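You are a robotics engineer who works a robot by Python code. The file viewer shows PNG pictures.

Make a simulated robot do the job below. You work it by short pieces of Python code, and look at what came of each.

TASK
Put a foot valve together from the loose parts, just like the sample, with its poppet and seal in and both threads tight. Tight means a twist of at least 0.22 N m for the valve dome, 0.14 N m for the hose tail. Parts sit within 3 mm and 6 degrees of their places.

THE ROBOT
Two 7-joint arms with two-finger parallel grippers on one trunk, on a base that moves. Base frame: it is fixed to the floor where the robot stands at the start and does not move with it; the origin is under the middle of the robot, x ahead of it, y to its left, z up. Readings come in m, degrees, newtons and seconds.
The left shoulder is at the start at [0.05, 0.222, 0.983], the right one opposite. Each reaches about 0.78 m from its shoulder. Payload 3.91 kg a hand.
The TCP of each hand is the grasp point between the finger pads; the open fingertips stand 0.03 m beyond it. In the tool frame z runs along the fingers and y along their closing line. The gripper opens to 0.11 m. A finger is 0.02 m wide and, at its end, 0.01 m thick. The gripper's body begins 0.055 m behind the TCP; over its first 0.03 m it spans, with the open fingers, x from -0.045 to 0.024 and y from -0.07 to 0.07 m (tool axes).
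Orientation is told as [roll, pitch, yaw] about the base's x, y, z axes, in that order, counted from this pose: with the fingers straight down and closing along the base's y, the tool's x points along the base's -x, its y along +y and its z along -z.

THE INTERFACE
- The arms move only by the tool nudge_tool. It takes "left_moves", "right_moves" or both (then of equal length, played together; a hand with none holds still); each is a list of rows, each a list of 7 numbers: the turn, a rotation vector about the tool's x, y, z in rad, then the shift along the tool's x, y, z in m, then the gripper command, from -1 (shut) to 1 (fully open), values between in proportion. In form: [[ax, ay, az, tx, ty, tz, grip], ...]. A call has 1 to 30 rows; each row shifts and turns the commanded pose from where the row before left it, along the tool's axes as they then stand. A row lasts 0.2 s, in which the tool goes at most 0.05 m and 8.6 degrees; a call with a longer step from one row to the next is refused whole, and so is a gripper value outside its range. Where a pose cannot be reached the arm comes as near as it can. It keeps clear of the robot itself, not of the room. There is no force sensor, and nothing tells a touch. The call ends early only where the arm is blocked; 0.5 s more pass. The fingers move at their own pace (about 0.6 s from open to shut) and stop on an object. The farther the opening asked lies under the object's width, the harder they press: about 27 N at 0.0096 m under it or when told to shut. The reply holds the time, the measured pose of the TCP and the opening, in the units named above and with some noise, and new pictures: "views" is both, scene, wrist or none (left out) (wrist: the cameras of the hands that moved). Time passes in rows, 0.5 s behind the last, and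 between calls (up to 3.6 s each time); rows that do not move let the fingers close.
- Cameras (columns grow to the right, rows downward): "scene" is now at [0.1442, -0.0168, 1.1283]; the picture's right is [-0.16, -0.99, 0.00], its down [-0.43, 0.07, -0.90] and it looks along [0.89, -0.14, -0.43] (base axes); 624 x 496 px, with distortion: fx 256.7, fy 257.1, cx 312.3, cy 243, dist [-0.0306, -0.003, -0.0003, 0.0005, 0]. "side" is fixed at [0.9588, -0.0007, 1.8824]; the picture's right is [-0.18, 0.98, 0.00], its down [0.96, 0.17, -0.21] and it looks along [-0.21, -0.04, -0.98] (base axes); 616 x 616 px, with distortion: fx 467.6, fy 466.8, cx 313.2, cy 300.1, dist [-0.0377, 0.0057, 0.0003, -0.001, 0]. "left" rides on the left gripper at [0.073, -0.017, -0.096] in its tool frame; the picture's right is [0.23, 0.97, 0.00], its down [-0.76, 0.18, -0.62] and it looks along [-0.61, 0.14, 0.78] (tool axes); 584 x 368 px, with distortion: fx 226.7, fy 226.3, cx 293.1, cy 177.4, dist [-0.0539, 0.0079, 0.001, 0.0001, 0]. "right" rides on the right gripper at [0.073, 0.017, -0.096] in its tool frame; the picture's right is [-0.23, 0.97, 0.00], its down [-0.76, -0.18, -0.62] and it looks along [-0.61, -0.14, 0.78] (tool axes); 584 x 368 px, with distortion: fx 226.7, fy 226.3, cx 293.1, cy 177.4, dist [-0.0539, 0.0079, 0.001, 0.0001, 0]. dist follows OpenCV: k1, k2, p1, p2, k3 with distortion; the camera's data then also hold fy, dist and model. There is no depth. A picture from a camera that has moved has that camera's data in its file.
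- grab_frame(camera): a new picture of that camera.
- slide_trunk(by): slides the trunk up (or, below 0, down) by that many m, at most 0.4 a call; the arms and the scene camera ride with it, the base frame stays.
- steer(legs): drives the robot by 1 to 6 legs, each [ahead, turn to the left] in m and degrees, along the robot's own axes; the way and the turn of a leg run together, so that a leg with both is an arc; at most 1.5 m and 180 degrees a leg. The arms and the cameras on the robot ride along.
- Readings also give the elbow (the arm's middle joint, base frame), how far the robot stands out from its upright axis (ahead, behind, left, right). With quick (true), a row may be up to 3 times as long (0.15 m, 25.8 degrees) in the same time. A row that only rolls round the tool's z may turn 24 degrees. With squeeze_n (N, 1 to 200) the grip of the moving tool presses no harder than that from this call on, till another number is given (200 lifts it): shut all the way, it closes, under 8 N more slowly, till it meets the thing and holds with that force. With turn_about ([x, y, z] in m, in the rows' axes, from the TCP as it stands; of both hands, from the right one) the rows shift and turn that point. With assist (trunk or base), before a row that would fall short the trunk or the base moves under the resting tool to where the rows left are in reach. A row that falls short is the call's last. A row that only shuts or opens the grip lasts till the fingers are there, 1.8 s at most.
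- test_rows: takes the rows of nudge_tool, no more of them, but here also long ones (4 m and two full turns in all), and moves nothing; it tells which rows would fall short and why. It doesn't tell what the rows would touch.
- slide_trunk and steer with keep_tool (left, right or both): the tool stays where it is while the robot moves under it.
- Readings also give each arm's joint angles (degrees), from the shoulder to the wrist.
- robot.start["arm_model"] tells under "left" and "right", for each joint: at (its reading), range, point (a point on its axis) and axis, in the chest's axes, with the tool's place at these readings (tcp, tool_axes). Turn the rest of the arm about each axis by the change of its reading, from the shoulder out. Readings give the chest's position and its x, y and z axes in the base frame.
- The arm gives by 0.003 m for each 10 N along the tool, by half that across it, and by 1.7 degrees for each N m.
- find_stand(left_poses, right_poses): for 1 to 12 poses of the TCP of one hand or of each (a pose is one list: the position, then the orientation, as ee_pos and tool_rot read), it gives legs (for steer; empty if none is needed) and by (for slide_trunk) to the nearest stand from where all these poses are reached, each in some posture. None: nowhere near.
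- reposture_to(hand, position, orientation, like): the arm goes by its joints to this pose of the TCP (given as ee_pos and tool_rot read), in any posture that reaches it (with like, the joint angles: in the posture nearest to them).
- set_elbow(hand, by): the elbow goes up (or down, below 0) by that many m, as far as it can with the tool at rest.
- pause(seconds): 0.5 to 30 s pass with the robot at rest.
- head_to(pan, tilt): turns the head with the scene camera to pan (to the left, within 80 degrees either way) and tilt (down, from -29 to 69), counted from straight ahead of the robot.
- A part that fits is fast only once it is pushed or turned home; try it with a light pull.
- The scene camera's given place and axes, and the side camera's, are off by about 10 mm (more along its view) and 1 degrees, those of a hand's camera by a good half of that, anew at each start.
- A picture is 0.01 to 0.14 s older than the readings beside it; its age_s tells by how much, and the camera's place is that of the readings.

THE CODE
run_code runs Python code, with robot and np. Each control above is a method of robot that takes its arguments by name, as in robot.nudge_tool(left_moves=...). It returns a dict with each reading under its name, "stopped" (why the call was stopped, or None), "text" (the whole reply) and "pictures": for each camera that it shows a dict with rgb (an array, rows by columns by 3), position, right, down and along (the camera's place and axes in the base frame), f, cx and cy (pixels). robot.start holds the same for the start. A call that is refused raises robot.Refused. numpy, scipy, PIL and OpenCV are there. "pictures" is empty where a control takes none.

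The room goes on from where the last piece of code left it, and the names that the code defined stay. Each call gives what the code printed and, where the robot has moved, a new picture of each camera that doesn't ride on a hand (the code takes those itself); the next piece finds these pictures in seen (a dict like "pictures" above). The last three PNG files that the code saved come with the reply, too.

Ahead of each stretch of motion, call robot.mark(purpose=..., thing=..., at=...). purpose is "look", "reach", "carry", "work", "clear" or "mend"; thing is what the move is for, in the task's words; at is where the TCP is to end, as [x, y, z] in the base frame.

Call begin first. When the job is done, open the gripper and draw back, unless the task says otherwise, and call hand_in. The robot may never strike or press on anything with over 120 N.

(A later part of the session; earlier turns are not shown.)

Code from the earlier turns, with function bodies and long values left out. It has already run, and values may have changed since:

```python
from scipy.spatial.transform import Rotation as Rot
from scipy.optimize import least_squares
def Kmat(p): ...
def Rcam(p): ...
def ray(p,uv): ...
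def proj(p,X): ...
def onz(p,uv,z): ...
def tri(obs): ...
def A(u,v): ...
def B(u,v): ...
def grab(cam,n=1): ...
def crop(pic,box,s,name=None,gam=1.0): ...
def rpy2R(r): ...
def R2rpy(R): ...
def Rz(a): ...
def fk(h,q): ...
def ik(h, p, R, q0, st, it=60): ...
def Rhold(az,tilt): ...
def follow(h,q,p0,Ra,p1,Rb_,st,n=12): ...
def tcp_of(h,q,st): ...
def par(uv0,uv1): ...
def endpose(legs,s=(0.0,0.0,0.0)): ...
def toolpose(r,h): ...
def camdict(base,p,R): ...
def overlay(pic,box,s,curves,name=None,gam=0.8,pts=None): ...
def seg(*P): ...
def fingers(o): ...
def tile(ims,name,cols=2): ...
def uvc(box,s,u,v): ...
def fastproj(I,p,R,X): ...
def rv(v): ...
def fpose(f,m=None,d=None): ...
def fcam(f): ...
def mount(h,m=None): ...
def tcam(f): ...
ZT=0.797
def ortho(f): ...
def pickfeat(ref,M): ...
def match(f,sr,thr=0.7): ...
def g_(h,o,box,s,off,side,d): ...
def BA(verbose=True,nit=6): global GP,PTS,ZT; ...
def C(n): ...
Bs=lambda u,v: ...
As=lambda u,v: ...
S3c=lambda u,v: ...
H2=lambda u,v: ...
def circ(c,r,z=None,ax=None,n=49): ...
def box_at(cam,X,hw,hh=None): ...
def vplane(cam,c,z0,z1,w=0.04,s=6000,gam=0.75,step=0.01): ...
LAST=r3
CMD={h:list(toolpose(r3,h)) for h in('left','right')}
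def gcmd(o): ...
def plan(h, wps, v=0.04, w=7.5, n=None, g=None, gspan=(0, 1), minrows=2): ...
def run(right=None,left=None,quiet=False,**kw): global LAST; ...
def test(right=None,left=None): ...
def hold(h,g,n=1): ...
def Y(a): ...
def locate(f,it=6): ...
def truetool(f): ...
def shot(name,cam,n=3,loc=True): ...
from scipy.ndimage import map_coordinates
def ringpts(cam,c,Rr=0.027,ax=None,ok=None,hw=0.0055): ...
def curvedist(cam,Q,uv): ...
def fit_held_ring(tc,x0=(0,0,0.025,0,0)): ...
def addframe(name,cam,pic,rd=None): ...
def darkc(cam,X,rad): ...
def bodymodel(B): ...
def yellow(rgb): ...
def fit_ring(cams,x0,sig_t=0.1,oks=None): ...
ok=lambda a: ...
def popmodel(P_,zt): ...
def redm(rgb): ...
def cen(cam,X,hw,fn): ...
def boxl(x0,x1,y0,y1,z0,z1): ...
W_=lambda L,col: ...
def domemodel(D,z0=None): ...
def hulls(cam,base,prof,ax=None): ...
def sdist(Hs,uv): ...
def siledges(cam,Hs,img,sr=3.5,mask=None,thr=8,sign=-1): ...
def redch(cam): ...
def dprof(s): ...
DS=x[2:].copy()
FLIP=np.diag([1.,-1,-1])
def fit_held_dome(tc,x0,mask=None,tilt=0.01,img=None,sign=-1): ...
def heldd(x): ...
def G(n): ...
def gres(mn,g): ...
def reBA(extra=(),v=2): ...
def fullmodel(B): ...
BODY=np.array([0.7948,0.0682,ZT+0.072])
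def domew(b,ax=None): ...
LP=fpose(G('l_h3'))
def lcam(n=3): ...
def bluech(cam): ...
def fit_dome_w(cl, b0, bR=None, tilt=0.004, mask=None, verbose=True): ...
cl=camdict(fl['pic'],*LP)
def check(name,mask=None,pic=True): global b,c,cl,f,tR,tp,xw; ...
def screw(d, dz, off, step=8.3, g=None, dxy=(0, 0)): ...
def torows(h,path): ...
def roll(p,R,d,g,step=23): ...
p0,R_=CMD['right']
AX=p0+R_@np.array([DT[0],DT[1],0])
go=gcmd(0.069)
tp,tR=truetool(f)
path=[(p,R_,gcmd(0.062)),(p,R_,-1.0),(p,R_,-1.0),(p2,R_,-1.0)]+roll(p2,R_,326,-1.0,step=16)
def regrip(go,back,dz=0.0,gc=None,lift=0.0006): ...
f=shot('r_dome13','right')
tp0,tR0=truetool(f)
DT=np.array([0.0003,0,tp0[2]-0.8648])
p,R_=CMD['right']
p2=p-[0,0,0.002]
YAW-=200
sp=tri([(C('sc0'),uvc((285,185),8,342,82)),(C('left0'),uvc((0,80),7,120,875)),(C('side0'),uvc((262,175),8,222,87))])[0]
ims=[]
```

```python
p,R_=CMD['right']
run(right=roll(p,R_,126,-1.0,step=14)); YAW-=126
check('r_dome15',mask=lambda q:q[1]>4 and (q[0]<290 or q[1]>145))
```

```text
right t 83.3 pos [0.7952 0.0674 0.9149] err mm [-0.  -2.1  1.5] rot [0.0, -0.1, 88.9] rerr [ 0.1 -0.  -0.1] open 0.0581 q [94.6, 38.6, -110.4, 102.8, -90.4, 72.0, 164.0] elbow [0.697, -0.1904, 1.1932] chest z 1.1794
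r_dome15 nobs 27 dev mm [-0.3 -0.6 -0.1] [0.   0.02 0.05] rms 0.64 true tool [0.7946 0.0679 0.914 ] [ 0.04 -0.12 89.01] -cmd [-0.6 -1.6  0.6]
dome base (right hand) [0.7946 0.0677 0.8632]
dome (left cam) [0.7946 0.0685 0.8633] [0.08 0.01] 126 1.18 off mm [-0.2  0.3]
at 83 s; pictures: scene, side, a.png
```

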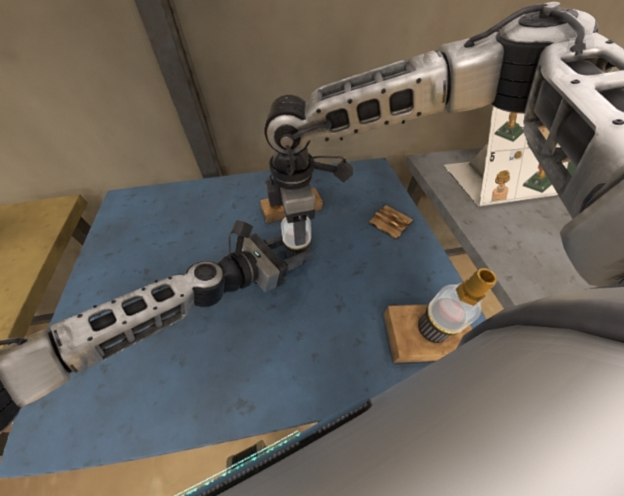

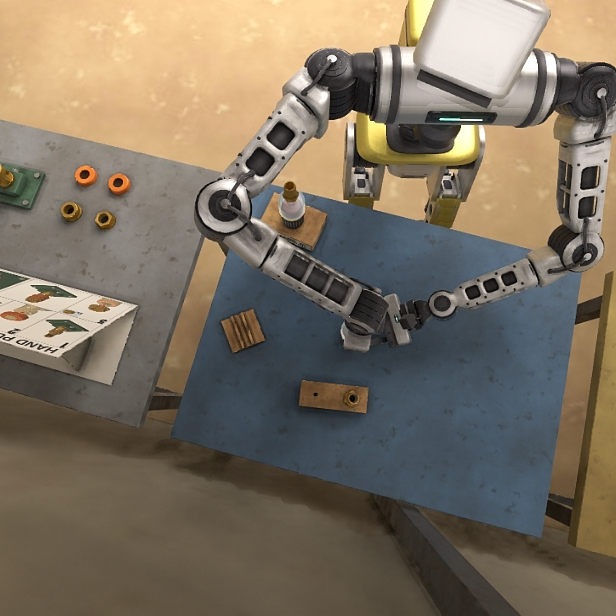

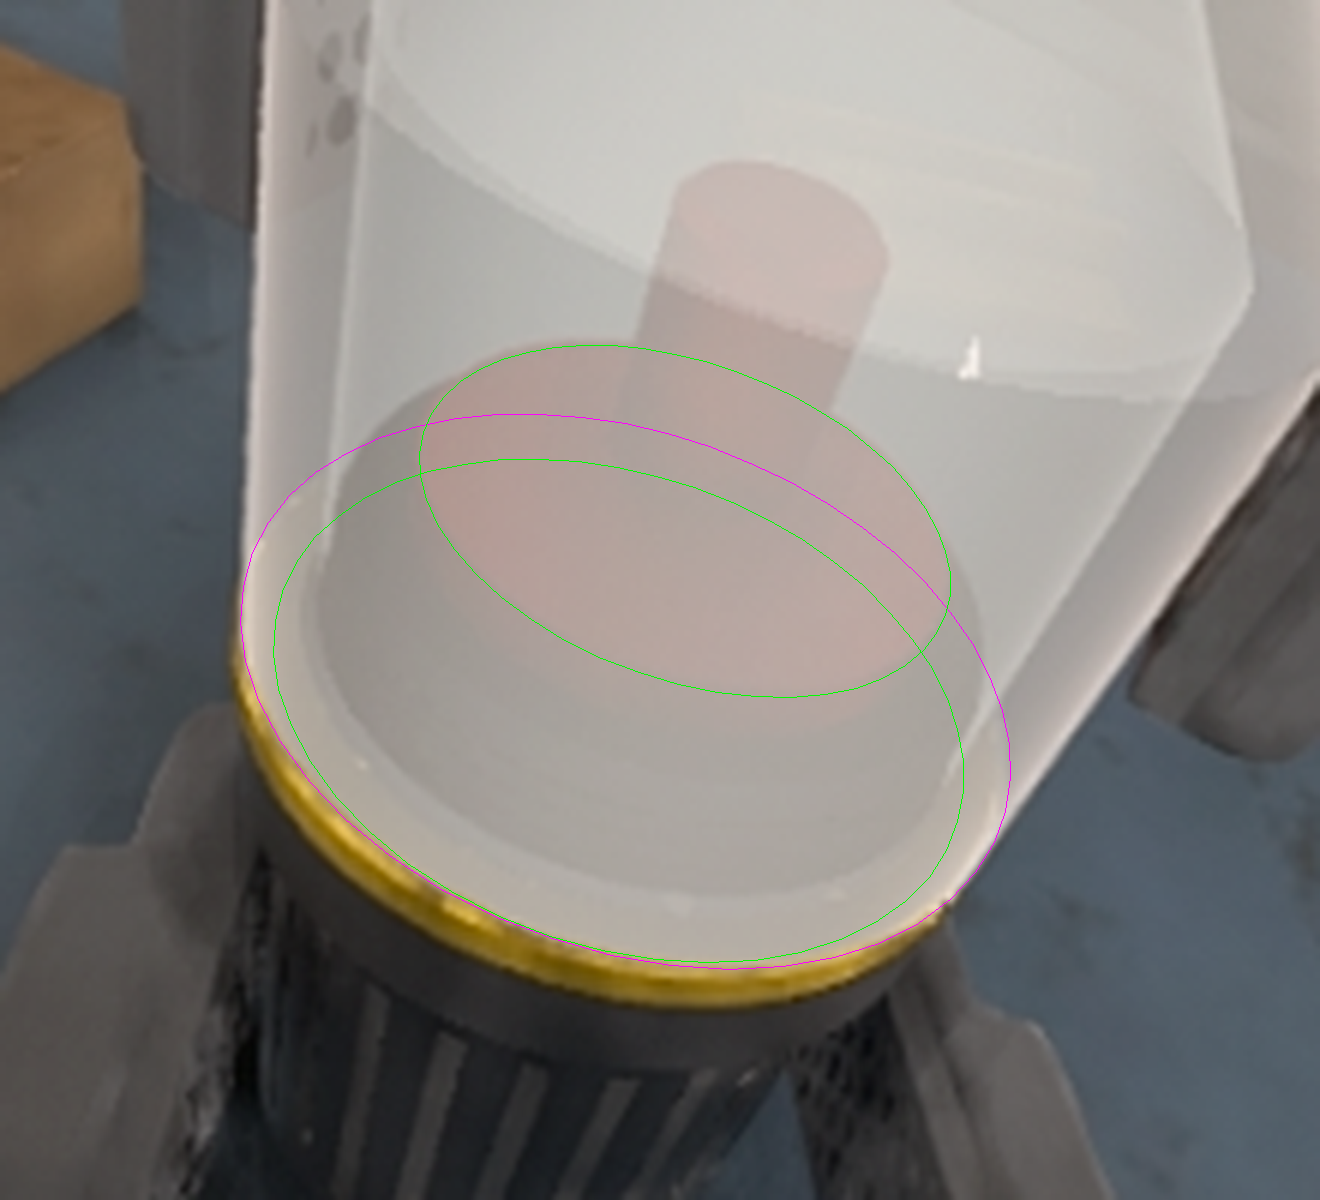

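```python
def shoulder(cl):
    g=cl['rgb'].astype(float).mean(2); out=[]
    for u,(a,b_) in ((272,(15,50)),(284,(22,60)),(296,(28,66))):
        v=g[a:b_,u-1:u+2].mean(1); d=v[:-2]-v[2:]; i=d.argmax(); w=np.clip(d[max(i-2,0):i+3]-0.3*d[i],0,None); out.append(a+1+(w@np.arange(max(i-2,0),max(i-2,0)+len(w)))/w.sum())
    return np.round(out,2)
def stripes(cl):
    g=cl['rgb'].astype(float).mean(2); th=np.radians(np.arange(70,160,0.25)); 
    pr=np.mean([map_coordinates(g,proj(cl,np.c_[BODY[0]+0.0255*np.cos(th),BODY[1]+0.0255*np.sin(th),np.full(len(th),ZT+z)]).T[::-1],order=1) for z in np.arange(0.012,0.034,0.002)],0)
    pr=(pr-pr.mean())*np.hanning(len(pr)); ks=np.arange(16,32); A_=[(pr*np.exp(-1j*k*th)).sum() for k in ks]
    return pr,th,ks[np.argmax(np.abs(A_))]
pr,th,KS=stripes(camdict(G('l_h3')['pic'],*LP)); print('stripes',KS)
def bodyrot(cl):
    pr,th,_=stripes(cl); return -np.degrees(np.angle((pr*np.exp(-1j*KS*th)).sum()))/KS
BR0=bodyrot(camdict(G('l_h3')['pic'],*LP))
def tq(name):
    global f,cl,tp,tR
    f=shot(name,'right'); tp,tR=truetool(f); cl=lcam()
    e=np.degrees(Rot.from_matrix(tR@CMD['right'][1].T).as_rotvec())
    print('>> yaw give',e[2].round(2),'shoulder',shoulder(cl),'body turned',(bodyrot(cl)-BR0).round(2),'left',LAST['left_ee_pos'],LAST['left_tool_rot'])
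print(shoulder(cl),bodyrot(cl)-BR0)
run(right=regrip(0.069,326,gc=0.062)); YAW+=326
tq('r_dome16')
p,R_=CMD['right']; p2=p-[0,0,0.0015]
run(right=[(p2,R_,-1.0)]+roll(p2,R_,110,-1.0,step=14)); YAW-=110
tq('r_dome17')
crop(cl,(200,0,420,200),6,'a.png',0.8)
```

```text
stripes 23
[25.67 57.78 56.28] 0.036967939052980126
right t 88.5 pos [0.7935 0.0669 0.914 ] err mm [-1.7 -2.6  0. ] rot [-0.2, 0.3, 55.0] rerr [-0.36  0.01  0.  ] open 0.0584 q [95.3, 38.3, -110.9, 102.9, -89.8, 72.3, -161.9] elbow [0.6982, -0.1876, 1.1932] chest z 1.1775
r_dome16 nobs 27 dev mm [ 0.4 -0.7  0.5] [-0.07  0.08 -0.01] rms 0.52 true tool [0.7945 0.0674 0.9145] [-0.11  0.26 54.94] -cmd [-0.7 -2.1  0.5]
>> yaw give -0.05 shoulder [25.75 57.86 56.32] body turned 0.04 left [0.7882, 0.0825, 0.835] [0.1, 72.0, 115.2]
right t 91.0 pos [0.7937 0.067  0.9131] err mm [-1.5 -2.5  0.6] rot [0.1, -0.1, -54.4] rerr [-0.02 -0.14  0.6 ] open 0.0584 q [95.0, 38.5, -110.6, 103.0, -90.2, 72.1, -52.5] elbow [0.6946, -0.1912, 1.1902] chest z 1.1779
r_dome17 nobs 21 dev mm [ 0.5 -0.8  0.4] [-0.01 -0.06  0.13] rms 0.54 true tool [0.7951 0.067  0.9138] [  0.06  -0.17 -54.49] -cmd [-0.1 -2.5  1.3]
>> yaw give 0.51 shoulder [28.46 57.87 56.28] body turned -0.03 left [0.7879, 0.0823, 0.835] [0.0, 71.9, 114.4]
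at 91 s; pictures: scene, side, a.png
```

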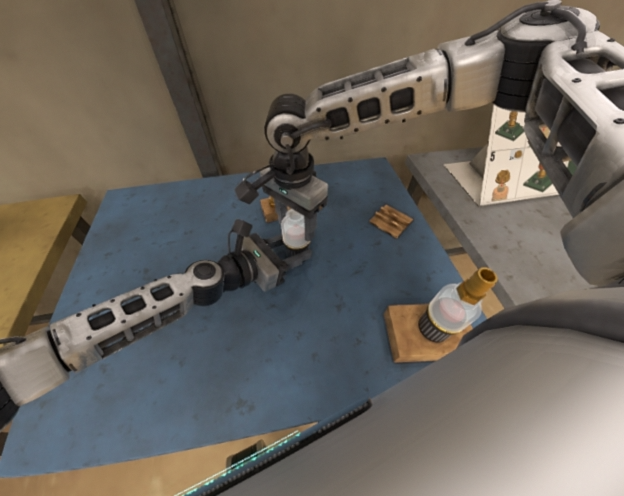

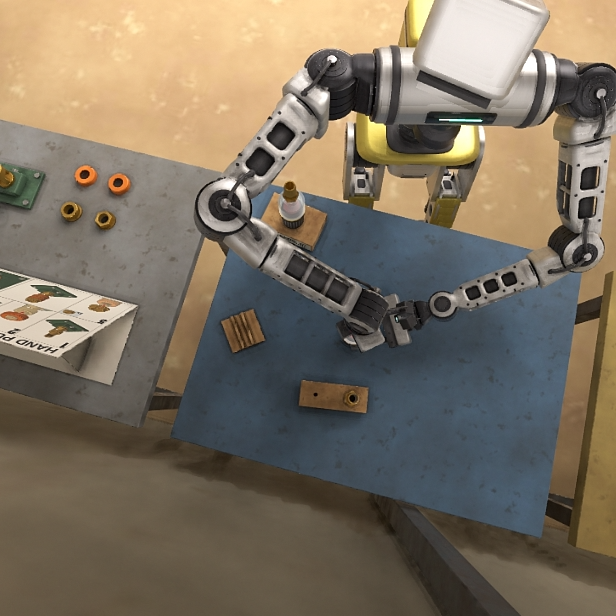

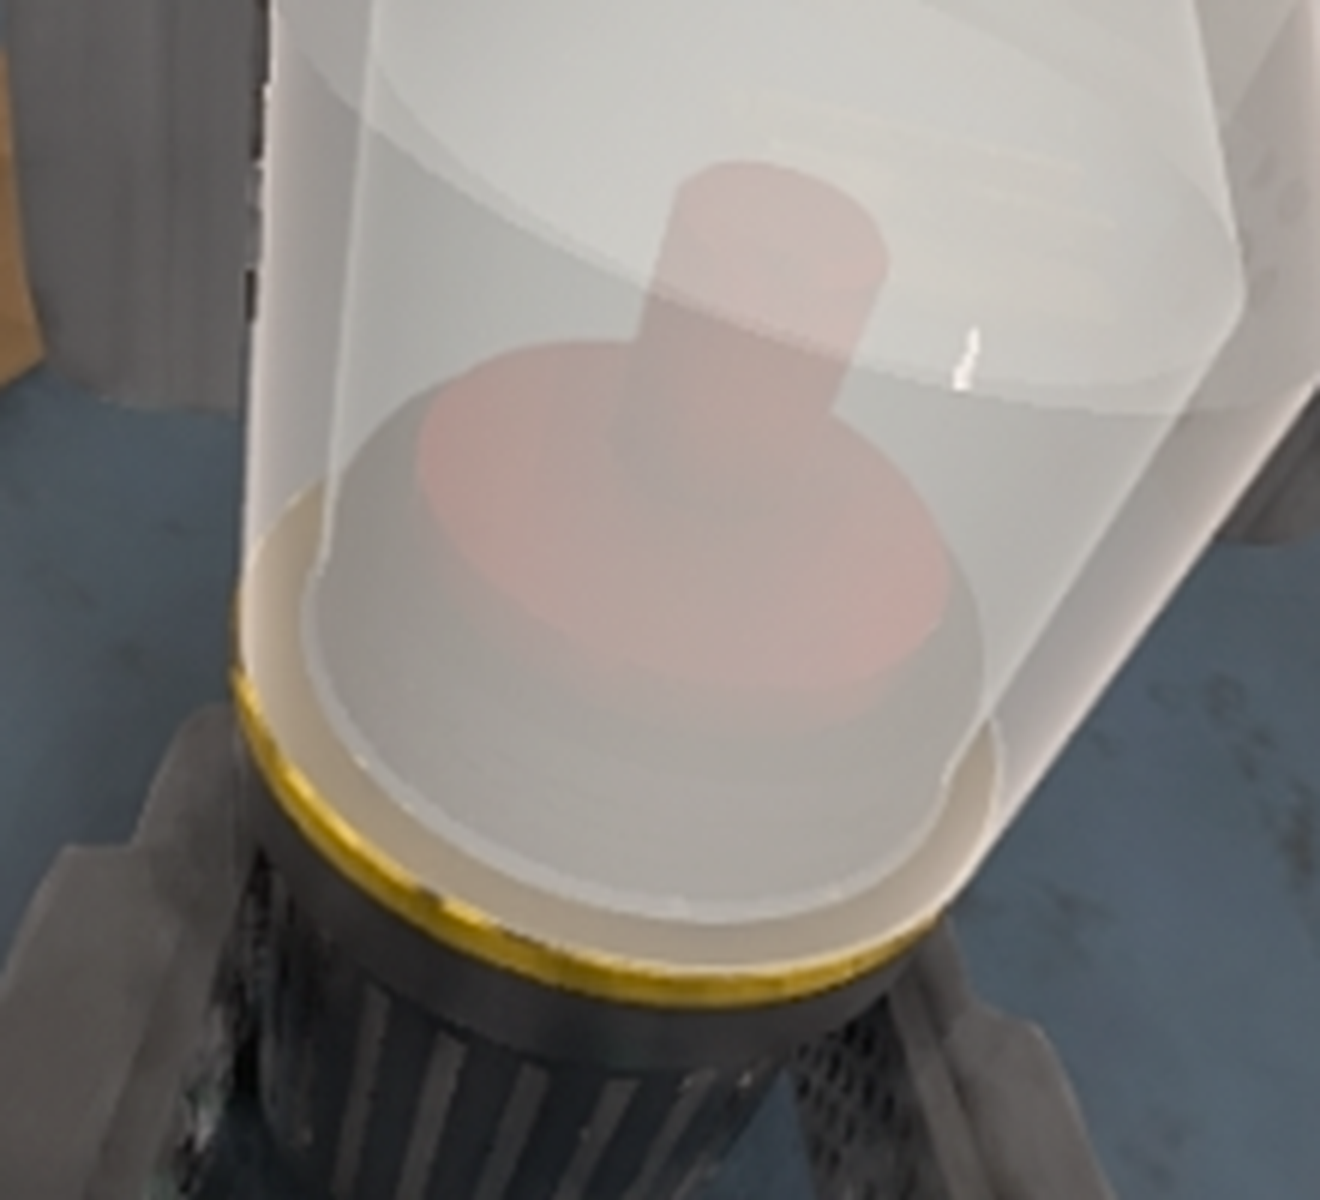

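```python
def lgive(): return np.degrees(Rot.from_matrix(toolpose(LAST,'left')[1]@CMD['left'][1].T).as_rotvec()).round(2)
print('left give',lgive())
p,R_=CMD['right']
run(right=roll(p,R_,14,-1.0,step=4)); YAW-=14
tq('r_dome18'); print('left give',lgive())
crop(cl,(200,0,420,200),6,'a.png',0.8)
```

```text
left give [ 0.09  0.04 -0.6 ]
right t 92.3 pos [0.7935 0.067  0.9127] err mm [-1.7 -2.5  0.2] rot [-0.1, -0.2, -68.0] rerr [-0.22  0.02  1.  ] open 0.059 q [94.7, 38.5, -110.3, 103.0, -90.4, 72.5, -38.8] elbow [0.6953, -0.1865, 1.1931] chest z 1.1779
r_dome18 nobs 16 dev mm [-0.3 -0.6  0.3] [-0.11 -0.02  0.44] rms 0.66 true tool [0.7948 0.0671 0.9135] [ -0.07  -0.3  -67.88] -cmd [-0.4 -2.4  1. ]
>> yaw give 1.12 shoulder [28.51 57.84 56.31] body turned -0.04 left [0.7877, 0.0824, 0.835] [0.2, 72.0, 114.3]
left give [-0.03  0.06 -0.89]
at 92 s; pictures: scene, side, a.png
```

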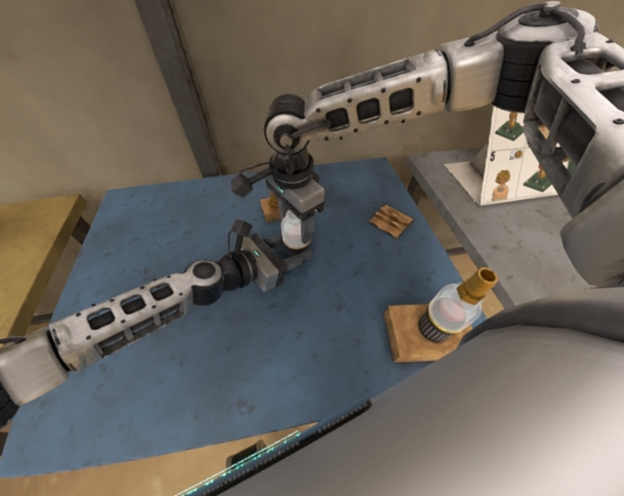

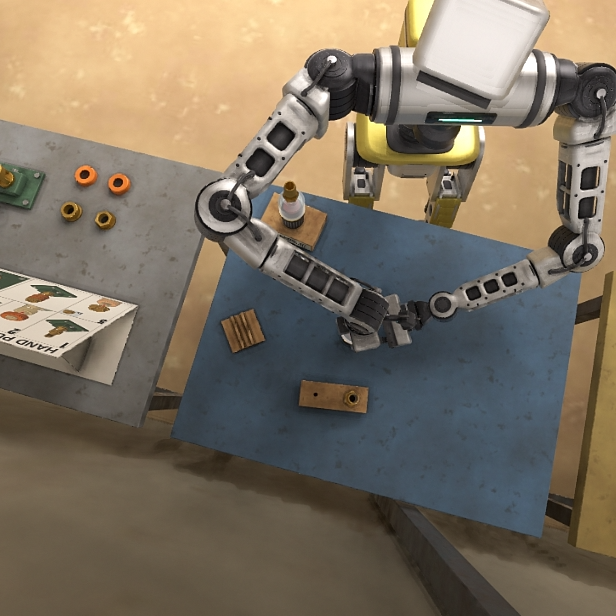

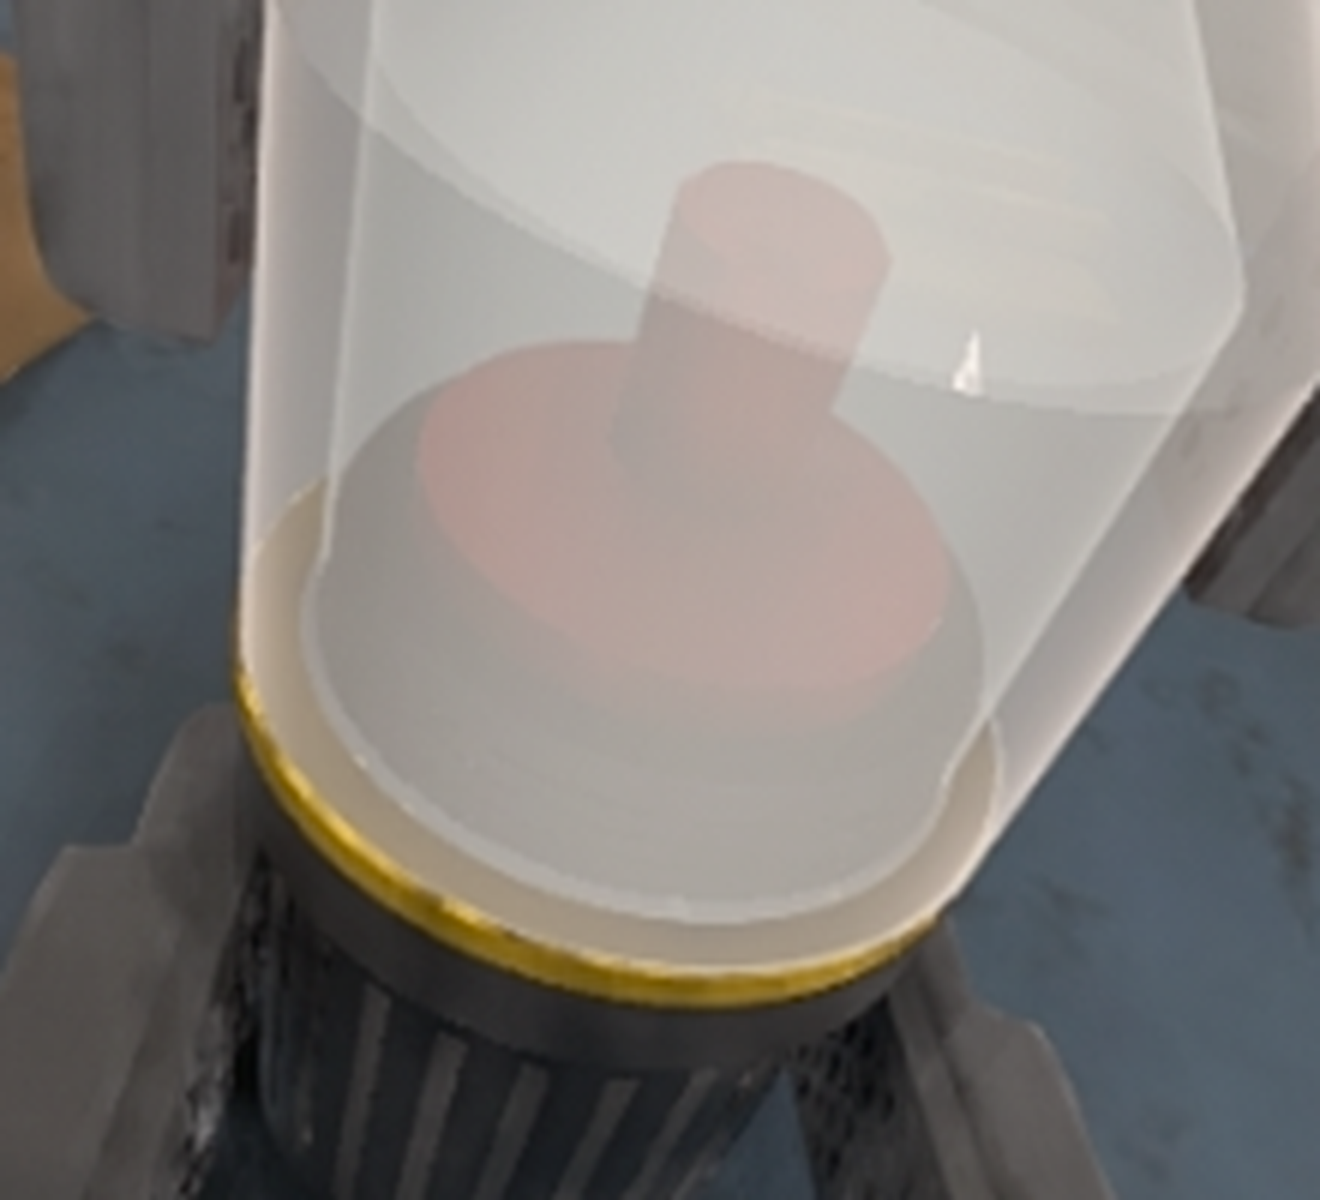

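```python
TAIL,res=tri([(C('r_pop1'),uvc((375,70),12,675,752)),(C('side0'),uvc((322,368),8,252,245)),(C('sc3'),S3c(370,297)),(C('sc0'),As(331,146))]); print(TAIL,res)
robot.mark(purpose="clear",thing="valve dome",at=[0.795,0.069,0.98])
p,R_=CMD['right']; p=p+[0,0,0.001]
run(right=[(p,R_,gcmd(0.064)),(p,R_,gcmd(0.072))])
tq('r_dome19'); print('left give',lgive())
robot.mark(purpose="reach",thing="hose tail",at=[TAIL[0],TAIL[1],0.875])
path=plan('right',[((p[0],p[1],0.975),Y(YAW+25)),((0.83,0.074,0.995),Y(YAW+48)),((0.91,0.085,0.965),Y(12)),((TAIL[0],TAIL[1]+0.001,0.922),Y(25))],v=0.028,g=gcmd(0.05),gspan=(0.5,0.95))
test(right=path); run(right=path); YAW=25
f=shot('r_t1','right'); c=fcam(f); tp,tR=truetool(f)
def tailmodel(T,ax=None):
    ax=np.eye(3) if ax is None else ax
    return [circ(T,0.0105,ax=ax),circ(T,0.0085,ax=ax),(circ(T-ax[:,2]*0.038,0.0173,ax=ax),(0,255,255)),(circ(T-ax[:,2]*0.049,0.0173,ax=ax),(0,255,255))]
overlay(c,box_at(c,TAIL-[0,0,0.025],50,50),10,tailmodel(TAIL),'b.png',gam=0.7)
cl=lcam(); crop(cl,(200,0,420,200),5,'a.png',0.8)
```

```text
[0.9392 0.088  0.8788] [array([-0.1,  1.1]), array([ 0.2, -0.1]), array([-0. ,  0.3]), array([ 0.2, -0.1])]
right t 92.9 pos [0.7937 0.067  0.9136] err mm [-1.5 -2.5  0.1] rot [-0.1, -0.2, -68.8] rerr [-0.22  0.02  0.2 ] open 0.0728 q [94.7, 38.5, -110.2, 102.9, -90.3, 72.6, -38.1] elbow [0.6953, -0.1865, 1.1931] chest z 1.1779
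r_dome19 nobs 15 dev mm [ 0.2 -0.4  0.6] [-0.1  -0.06 -0.01] rms 0.58 true tool [0.795  0.0672 0.9145] [ -0.07  -0.3  -68.85] -cmd [-0.2 -2.3  1. ]
>> yaw give 0.15 shoulder [28.46 57.85 56.32] body turned 0.05 left [0.7883, 0.0827, 0.835] [0.0, 72.0, 115.1]
left give [-0.   0.   0.1]
every row is in reach
right t 96.6 pos [0.9385 0.0865 0.9215] err mm [-0.7 -2.5 -0.5] rot [-0.2, 0.0, 25.3] rerr [-0.18 -0.08  0.3 ] open 0.0509 q [88.4, 20.4, -102.1, 56.3, -84.3, 78.7, -160.6] elbow [0.7227, -0.0953, 1.1654] chest z 1.1784
r_t1 nobs 37 dev mm [-0.5 -1.1 -0.3] [0.   0.03 0.06] rms 0.51 true tool [0.9377 0.0867 0.9217] [-0.09 -0.06 25.29] -cmd [-1.4 -2.3 -0.3]
at 97 s; pictures: scene, side, b.png, a.png
```

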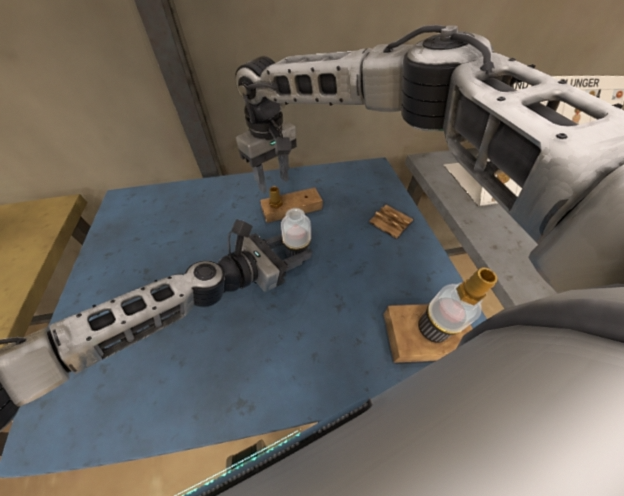

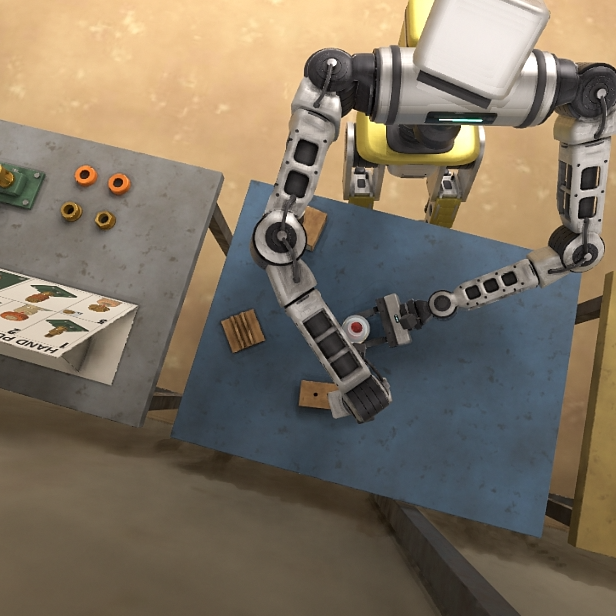

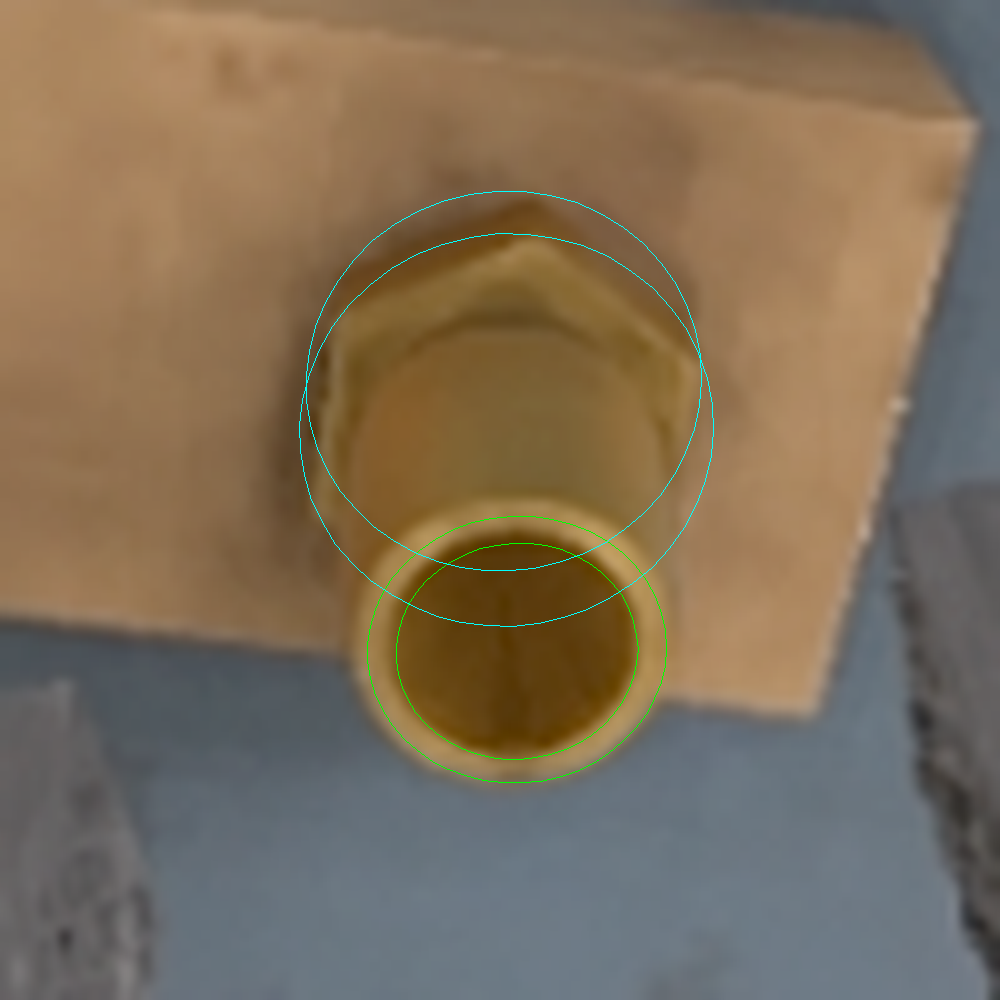

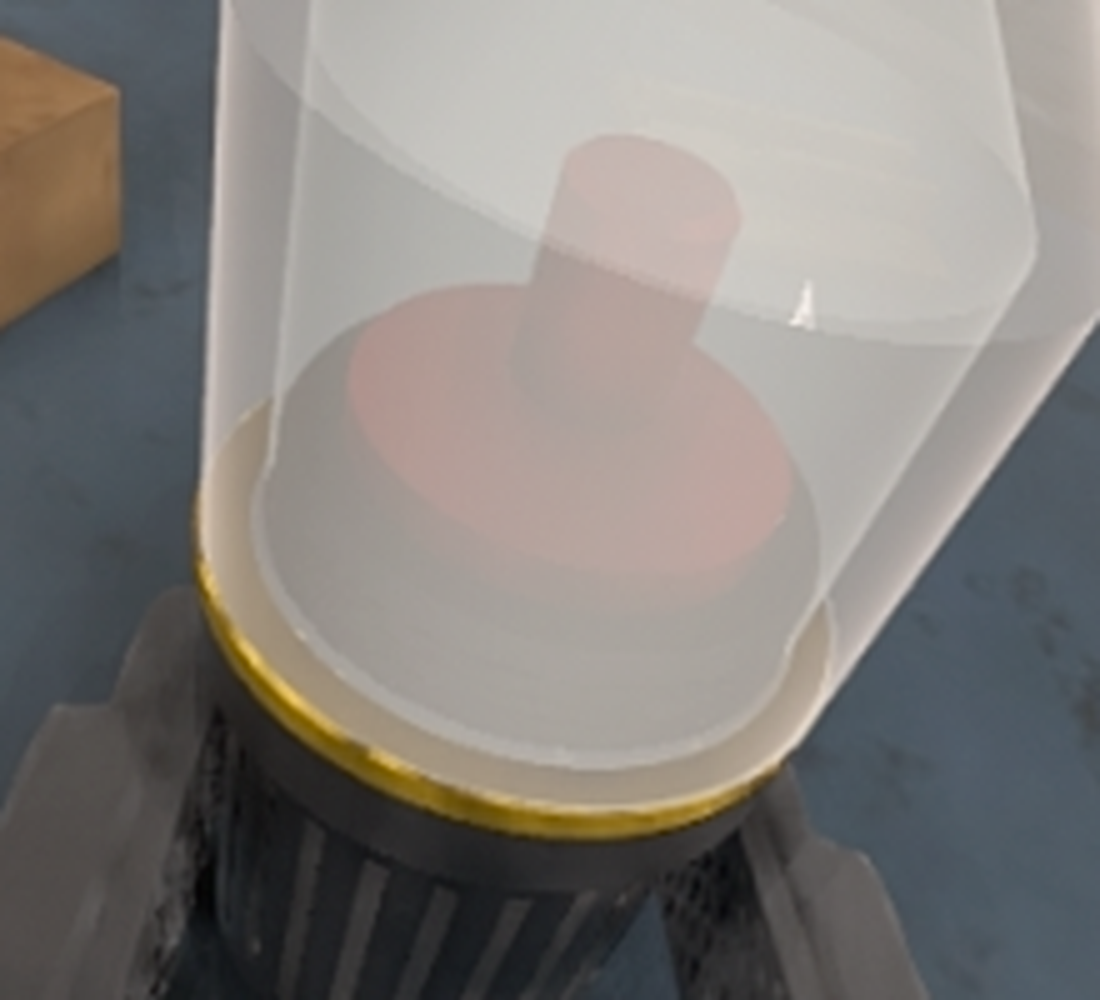

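```python
def circedges(cam,X,r,img,sign=1,sr=2.5,ax=None,thr=6,ok=None):
    Q=circ(X,r,ax=ax,n=61)[:-1]; uv=proj(cam,Q); t=np.roll(uv,-1,0)-np.roll(uv,1,0); t/=np.linalg.norm(t,axis=1)[:,None]; N=np.c_[t[:,1],-t[:,0]]
    N*=np.sign(((uv-uv.mean(0))*N).sum(1))[:,None]; out=[]
    for k,(q,n) in enumerate(zip(uv,N)):
        if ok is not None and not ok(q): continue
        s=np.arange(-sr-1,sr+1.01,0.25); pp=q+s[:,None]*n; v=map_coordinates(img,[pp[:,1],pp[:,0]],order=1); g=sign*(v[4:]-v[:-4]); i=g.argmax()
        if g[i]<thr or i<3 or i>len(g)-4: continue
        w=np.clip(g[i-3:i+4]-0.5*g[i],0,None); out.append(q+n*(w@s[2:-2][i-3:i+4]/w.sum()))
    return np.array(out)
def gray(cam): return cam['rgb'].astype(float).mean(2)
locate(G('r_pop1'))
cams=[c,C('r_pop1')]; x=np.r_[TAIL,0.0087]
for it in range(3):
    E=[circedges(cc,x[:3],x[3],gray(cc)) for cc in cams]
    s=least_squares(lambda x:np.concatenate([curvedist(cc,circ(x[:3],x[3],n=121),e) for cc,e in zip(cams,E)]),x,loss='soft_l1',f_scale=0.3,x_scale=1e-3); x=s.x
print(x,[len(e) for e in E],np.std(s.fun)); TAIL=x[:3].copy(); RB=x[3]
print('tail - tool',TAIL-tp)
overlay(c,box_at(c,TAIL-[0,0,0.025],50,50),10,tailmodel(TAIL),'b.png',gam=0.7)
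```

```text
[0.9384 0.0875 0.8793 0.0088] [60, 60] 0.2038200113589757
tail - tool [ 0.0007  0.0008 -0.0424]
at 97 s; pictures: b.png
```

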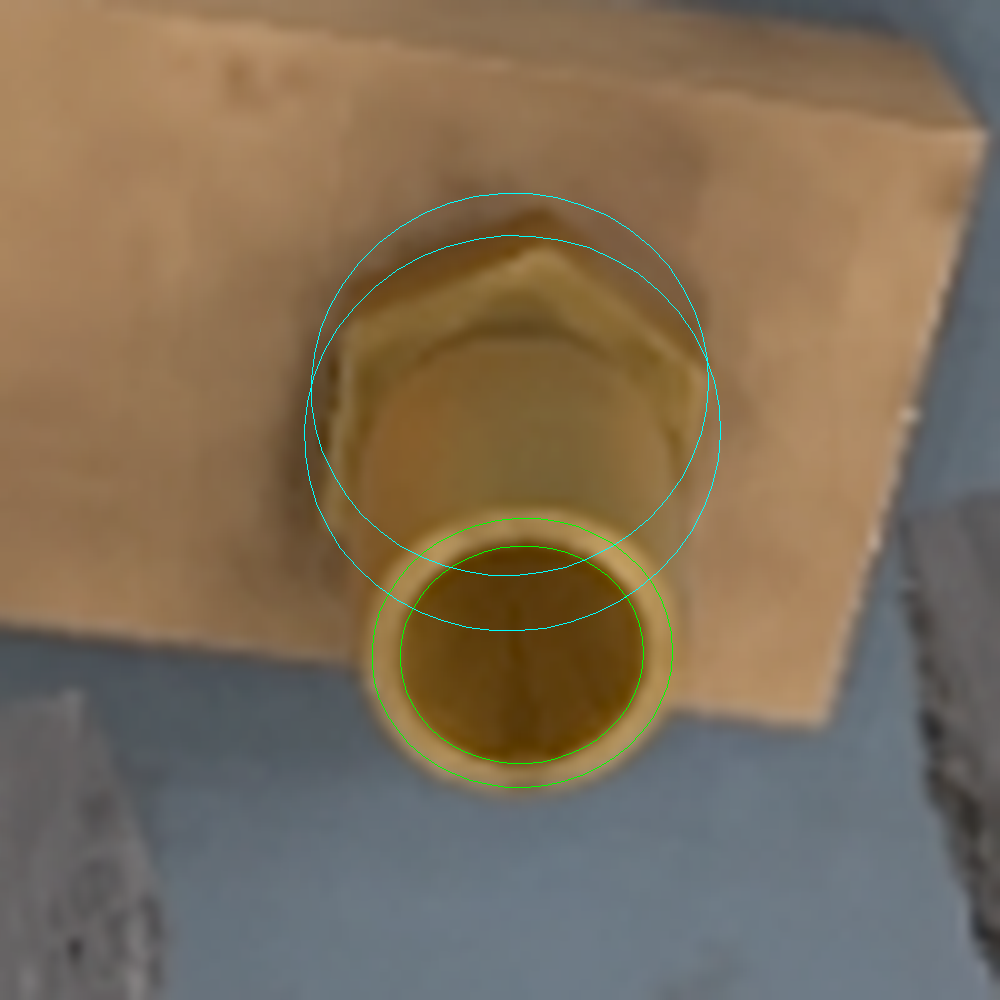

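```python
p=CMD['right'][0]+[0.0007,0.0008,0]; p[2]=0.8775
run(right=plan('right',[(p,Y(25))],v=0.014,g=gcmd(0.037),gspan=(0.3,1)))
f=shot('r_t2','right'); c=fcam(f); tp,tR=truetool(f); tc=tcam(f)
def fit_tail_top(tc,x0,zs=0.002):
    x=np.array(x0,float); x0=x.copy()
    for it in range(3):
        E=circedges(tc,x,RB,gray(tc),sr=3,thr=3,ok=lambda q:q[1]<222-0.13*(q[0]-290))
        s=least_squares(lambda x:np.r_[curvedist(tc,circ(x,RB,n=121),E)/0.3,(x[2]-x0[2])/zs],x,loss='soft_l1',x_scale=1e-3); x=s.x
    print('tail top in tool',x,len(E),np.std(s.fun).round(2)); return x
e=tR.T@(TAIL-tp); print('expected',e); xt=fit_tail_top(tc,e)
overlay(tc,(245,95,365,230),8,tailmodel(xt,FLIP),'b.png',gam=0.7)
```

```text
right t 97.9 pos [0.9391 0.0877 0.8785] err mm [-0.8 -2.1  1. ] rot [-0.1, 0.1, 25.3] rerr [-0.13  0.05  0.3 ] open 0.0369 q [83.8, 18.3, -102.8, 52.0, -85.6, 74.8, -162.1] elbow [0.7214, -0.0874, 1.1417] chest z 1.1784
r_t2 nobs 23 dev mm [-1.  -0.2  0.6] [-0.04 -0.01  0.04] rms 0.48 true tool [0.9384 0.0881 0.8783] [-0.12 -0.   25.18] -cmd [-1.4 -1.7  0.8]
expected [ 0.0003 -0.0006 -0.001 ]
tail top in tool [-0.0004 -0.0003  0.0006] 43 1.5
at 98 s; pictures: scene, side, b.png
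```

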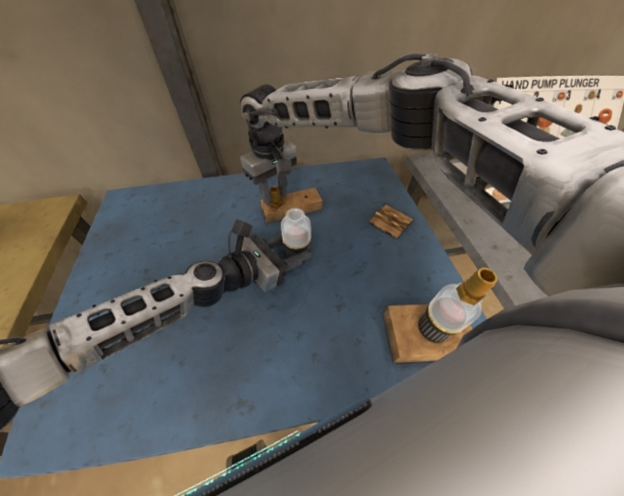

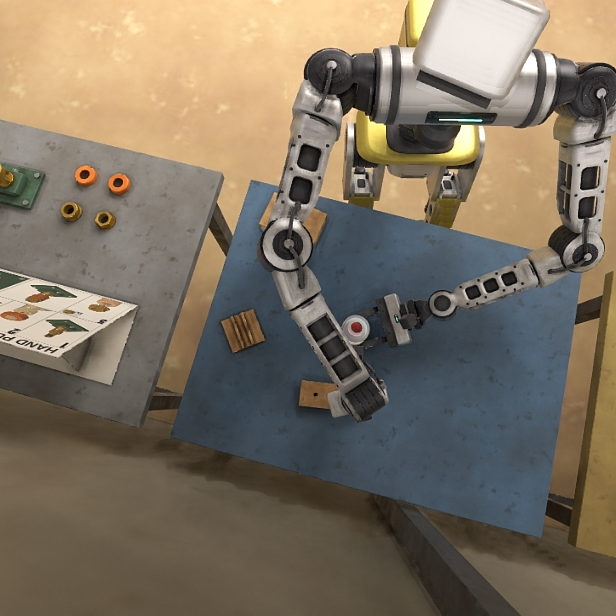

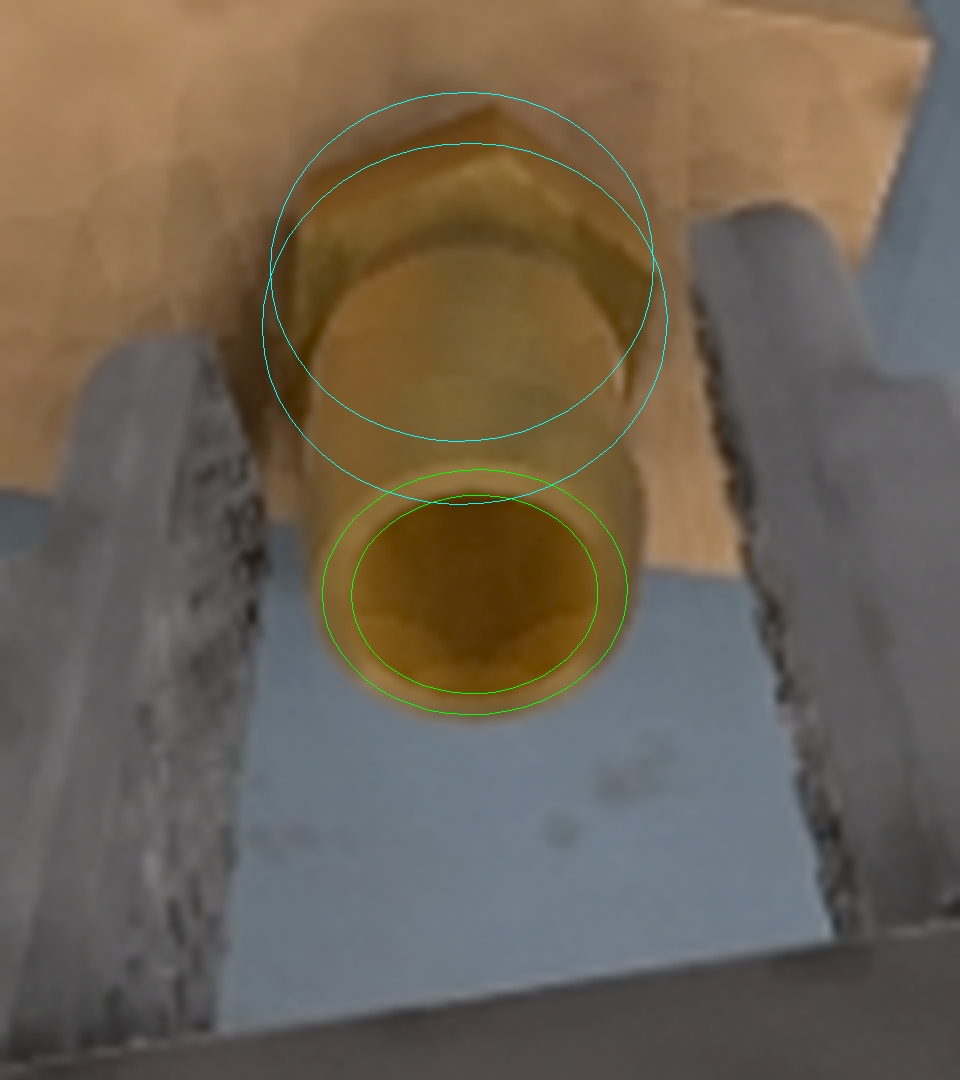

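```python
p=CMD['right'][0]+[0.0001,-0.0003,0]
run(right=[(p,Y(25),gcmd(0.030)),(p,Y(25),gcmd(0.024))]+[(p,Y(25),-1.0)]*2,squeeze_n=200)
fg=shot('r_t3','right'); tp,tR=truetool(fg); TT=tR.T@(TAIL-tp); print('expected',TT)
if 0.018<LAST['right_opening']<0.028:
    robot.mark(purpose="carry",thing="hose tail",at=[BODY[0],BODY[1],0.985])
    path=plan('right',[((p[0],p[1],0.905),Y(25))],v=0.012)[:-1]
    c0=list(CMD['right']); CMD['right']=[path[-1][0],path[-1][1]]
    path+=plan('right',[((p[0]-0.004,p[1],0.95),Y(25)),((0.87,0.079,1.015),Y(38)),((BODY[0]+0.0005,BODY[1]+0.0015,1.012),Y(55))],v=0.028); CMD['right']=c0
    test(right=path); run(right=path); YAW=55
    f=shot('r_t4','right'); c=fcam(f); tp,tR=truetool(f); fs=shot('sc_t4','scene'); cs=fcam(fs)
    NECK=np.array([BODY[0],BODY[1],0.9294])
    def neckmodel(N): return [(circ(N,DS[2]),(255,0,255)),(circ(N,0.0135),(255,0,255)),(circ(N,DS[0],z=N[2]-DS[3]+DS[1]),(255,0,255))]
    tile([overlay(tcam(fg),(240,55,370,195),5,tailmodel(TT,FLIP),gam=0.6),overlay(c,(240,55,370,195),5,tailmodel(tp+tR@TT,tR@FLIP)+neckmodel(NECK),gam=0.8)],'a.png')
    overlay(cs,box_at(cs,NECK+[0,0,0.02],40),12,tailmodel(tp+tR@TT,tR@FLIP)+neckmodel(NECK),'b.png',gam=0.7)
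```

```text
right t 99.3 pos [0.9394 0.087  0.8782] err mm [-0.6 -2.5  0.7] rot [-0.1, 0.1, 25.3] rerr [-0.13  0.05  0.3 ] open 0.0238 q [83.7, 18.1, -102.8, 51.6, -85.6, 74.9, -162.4] elbow [0.7214, -0.0874, 1.1417] chest z 1.1784
r_t3 nobs 23 dev mm [-0.4 -0.   0.5] [-0.05 -0.04  0.06] rms 0.4 true tool [0.9393 0.0881 0.8786] [-0.1  -0.01 25.21] -cmd [-0.7 -1.4  1.1]
expected [ 0.0011 -0.0002 -0.0008]
every row is in reach
right t 102.4 pos [0.7962 0.0682 1.0127] err mm [ 0.9 -1.5  0.7] rot [-0.1, 0.0, 55.2] rerr [-0.06 -0.08  0.2 ] open 0.0238 q [101.5, 40.7, -100.1, 104.1, -82.2, 85.5, -163.4] elbow [0.6861, -0.1988, 1.2216] chest z 1.1783
r_t4 nobs 52 dev mm [-0.1 -0.1  0.1] [-0.02  0.02 -0.  ] rms 0.58 true tool [0.796  0.0685 1.0126] [-0.03 -0.01 55.11] -cmd [ 0.7 -1.2  0.6]
sc_t4 nobs 143 dev mm [-0.2 -0.1 -0.7] [-0.02 -0.03 -0.01] rms 0.42
at 102 s; pictures: scene, side, a.png, b.png
```

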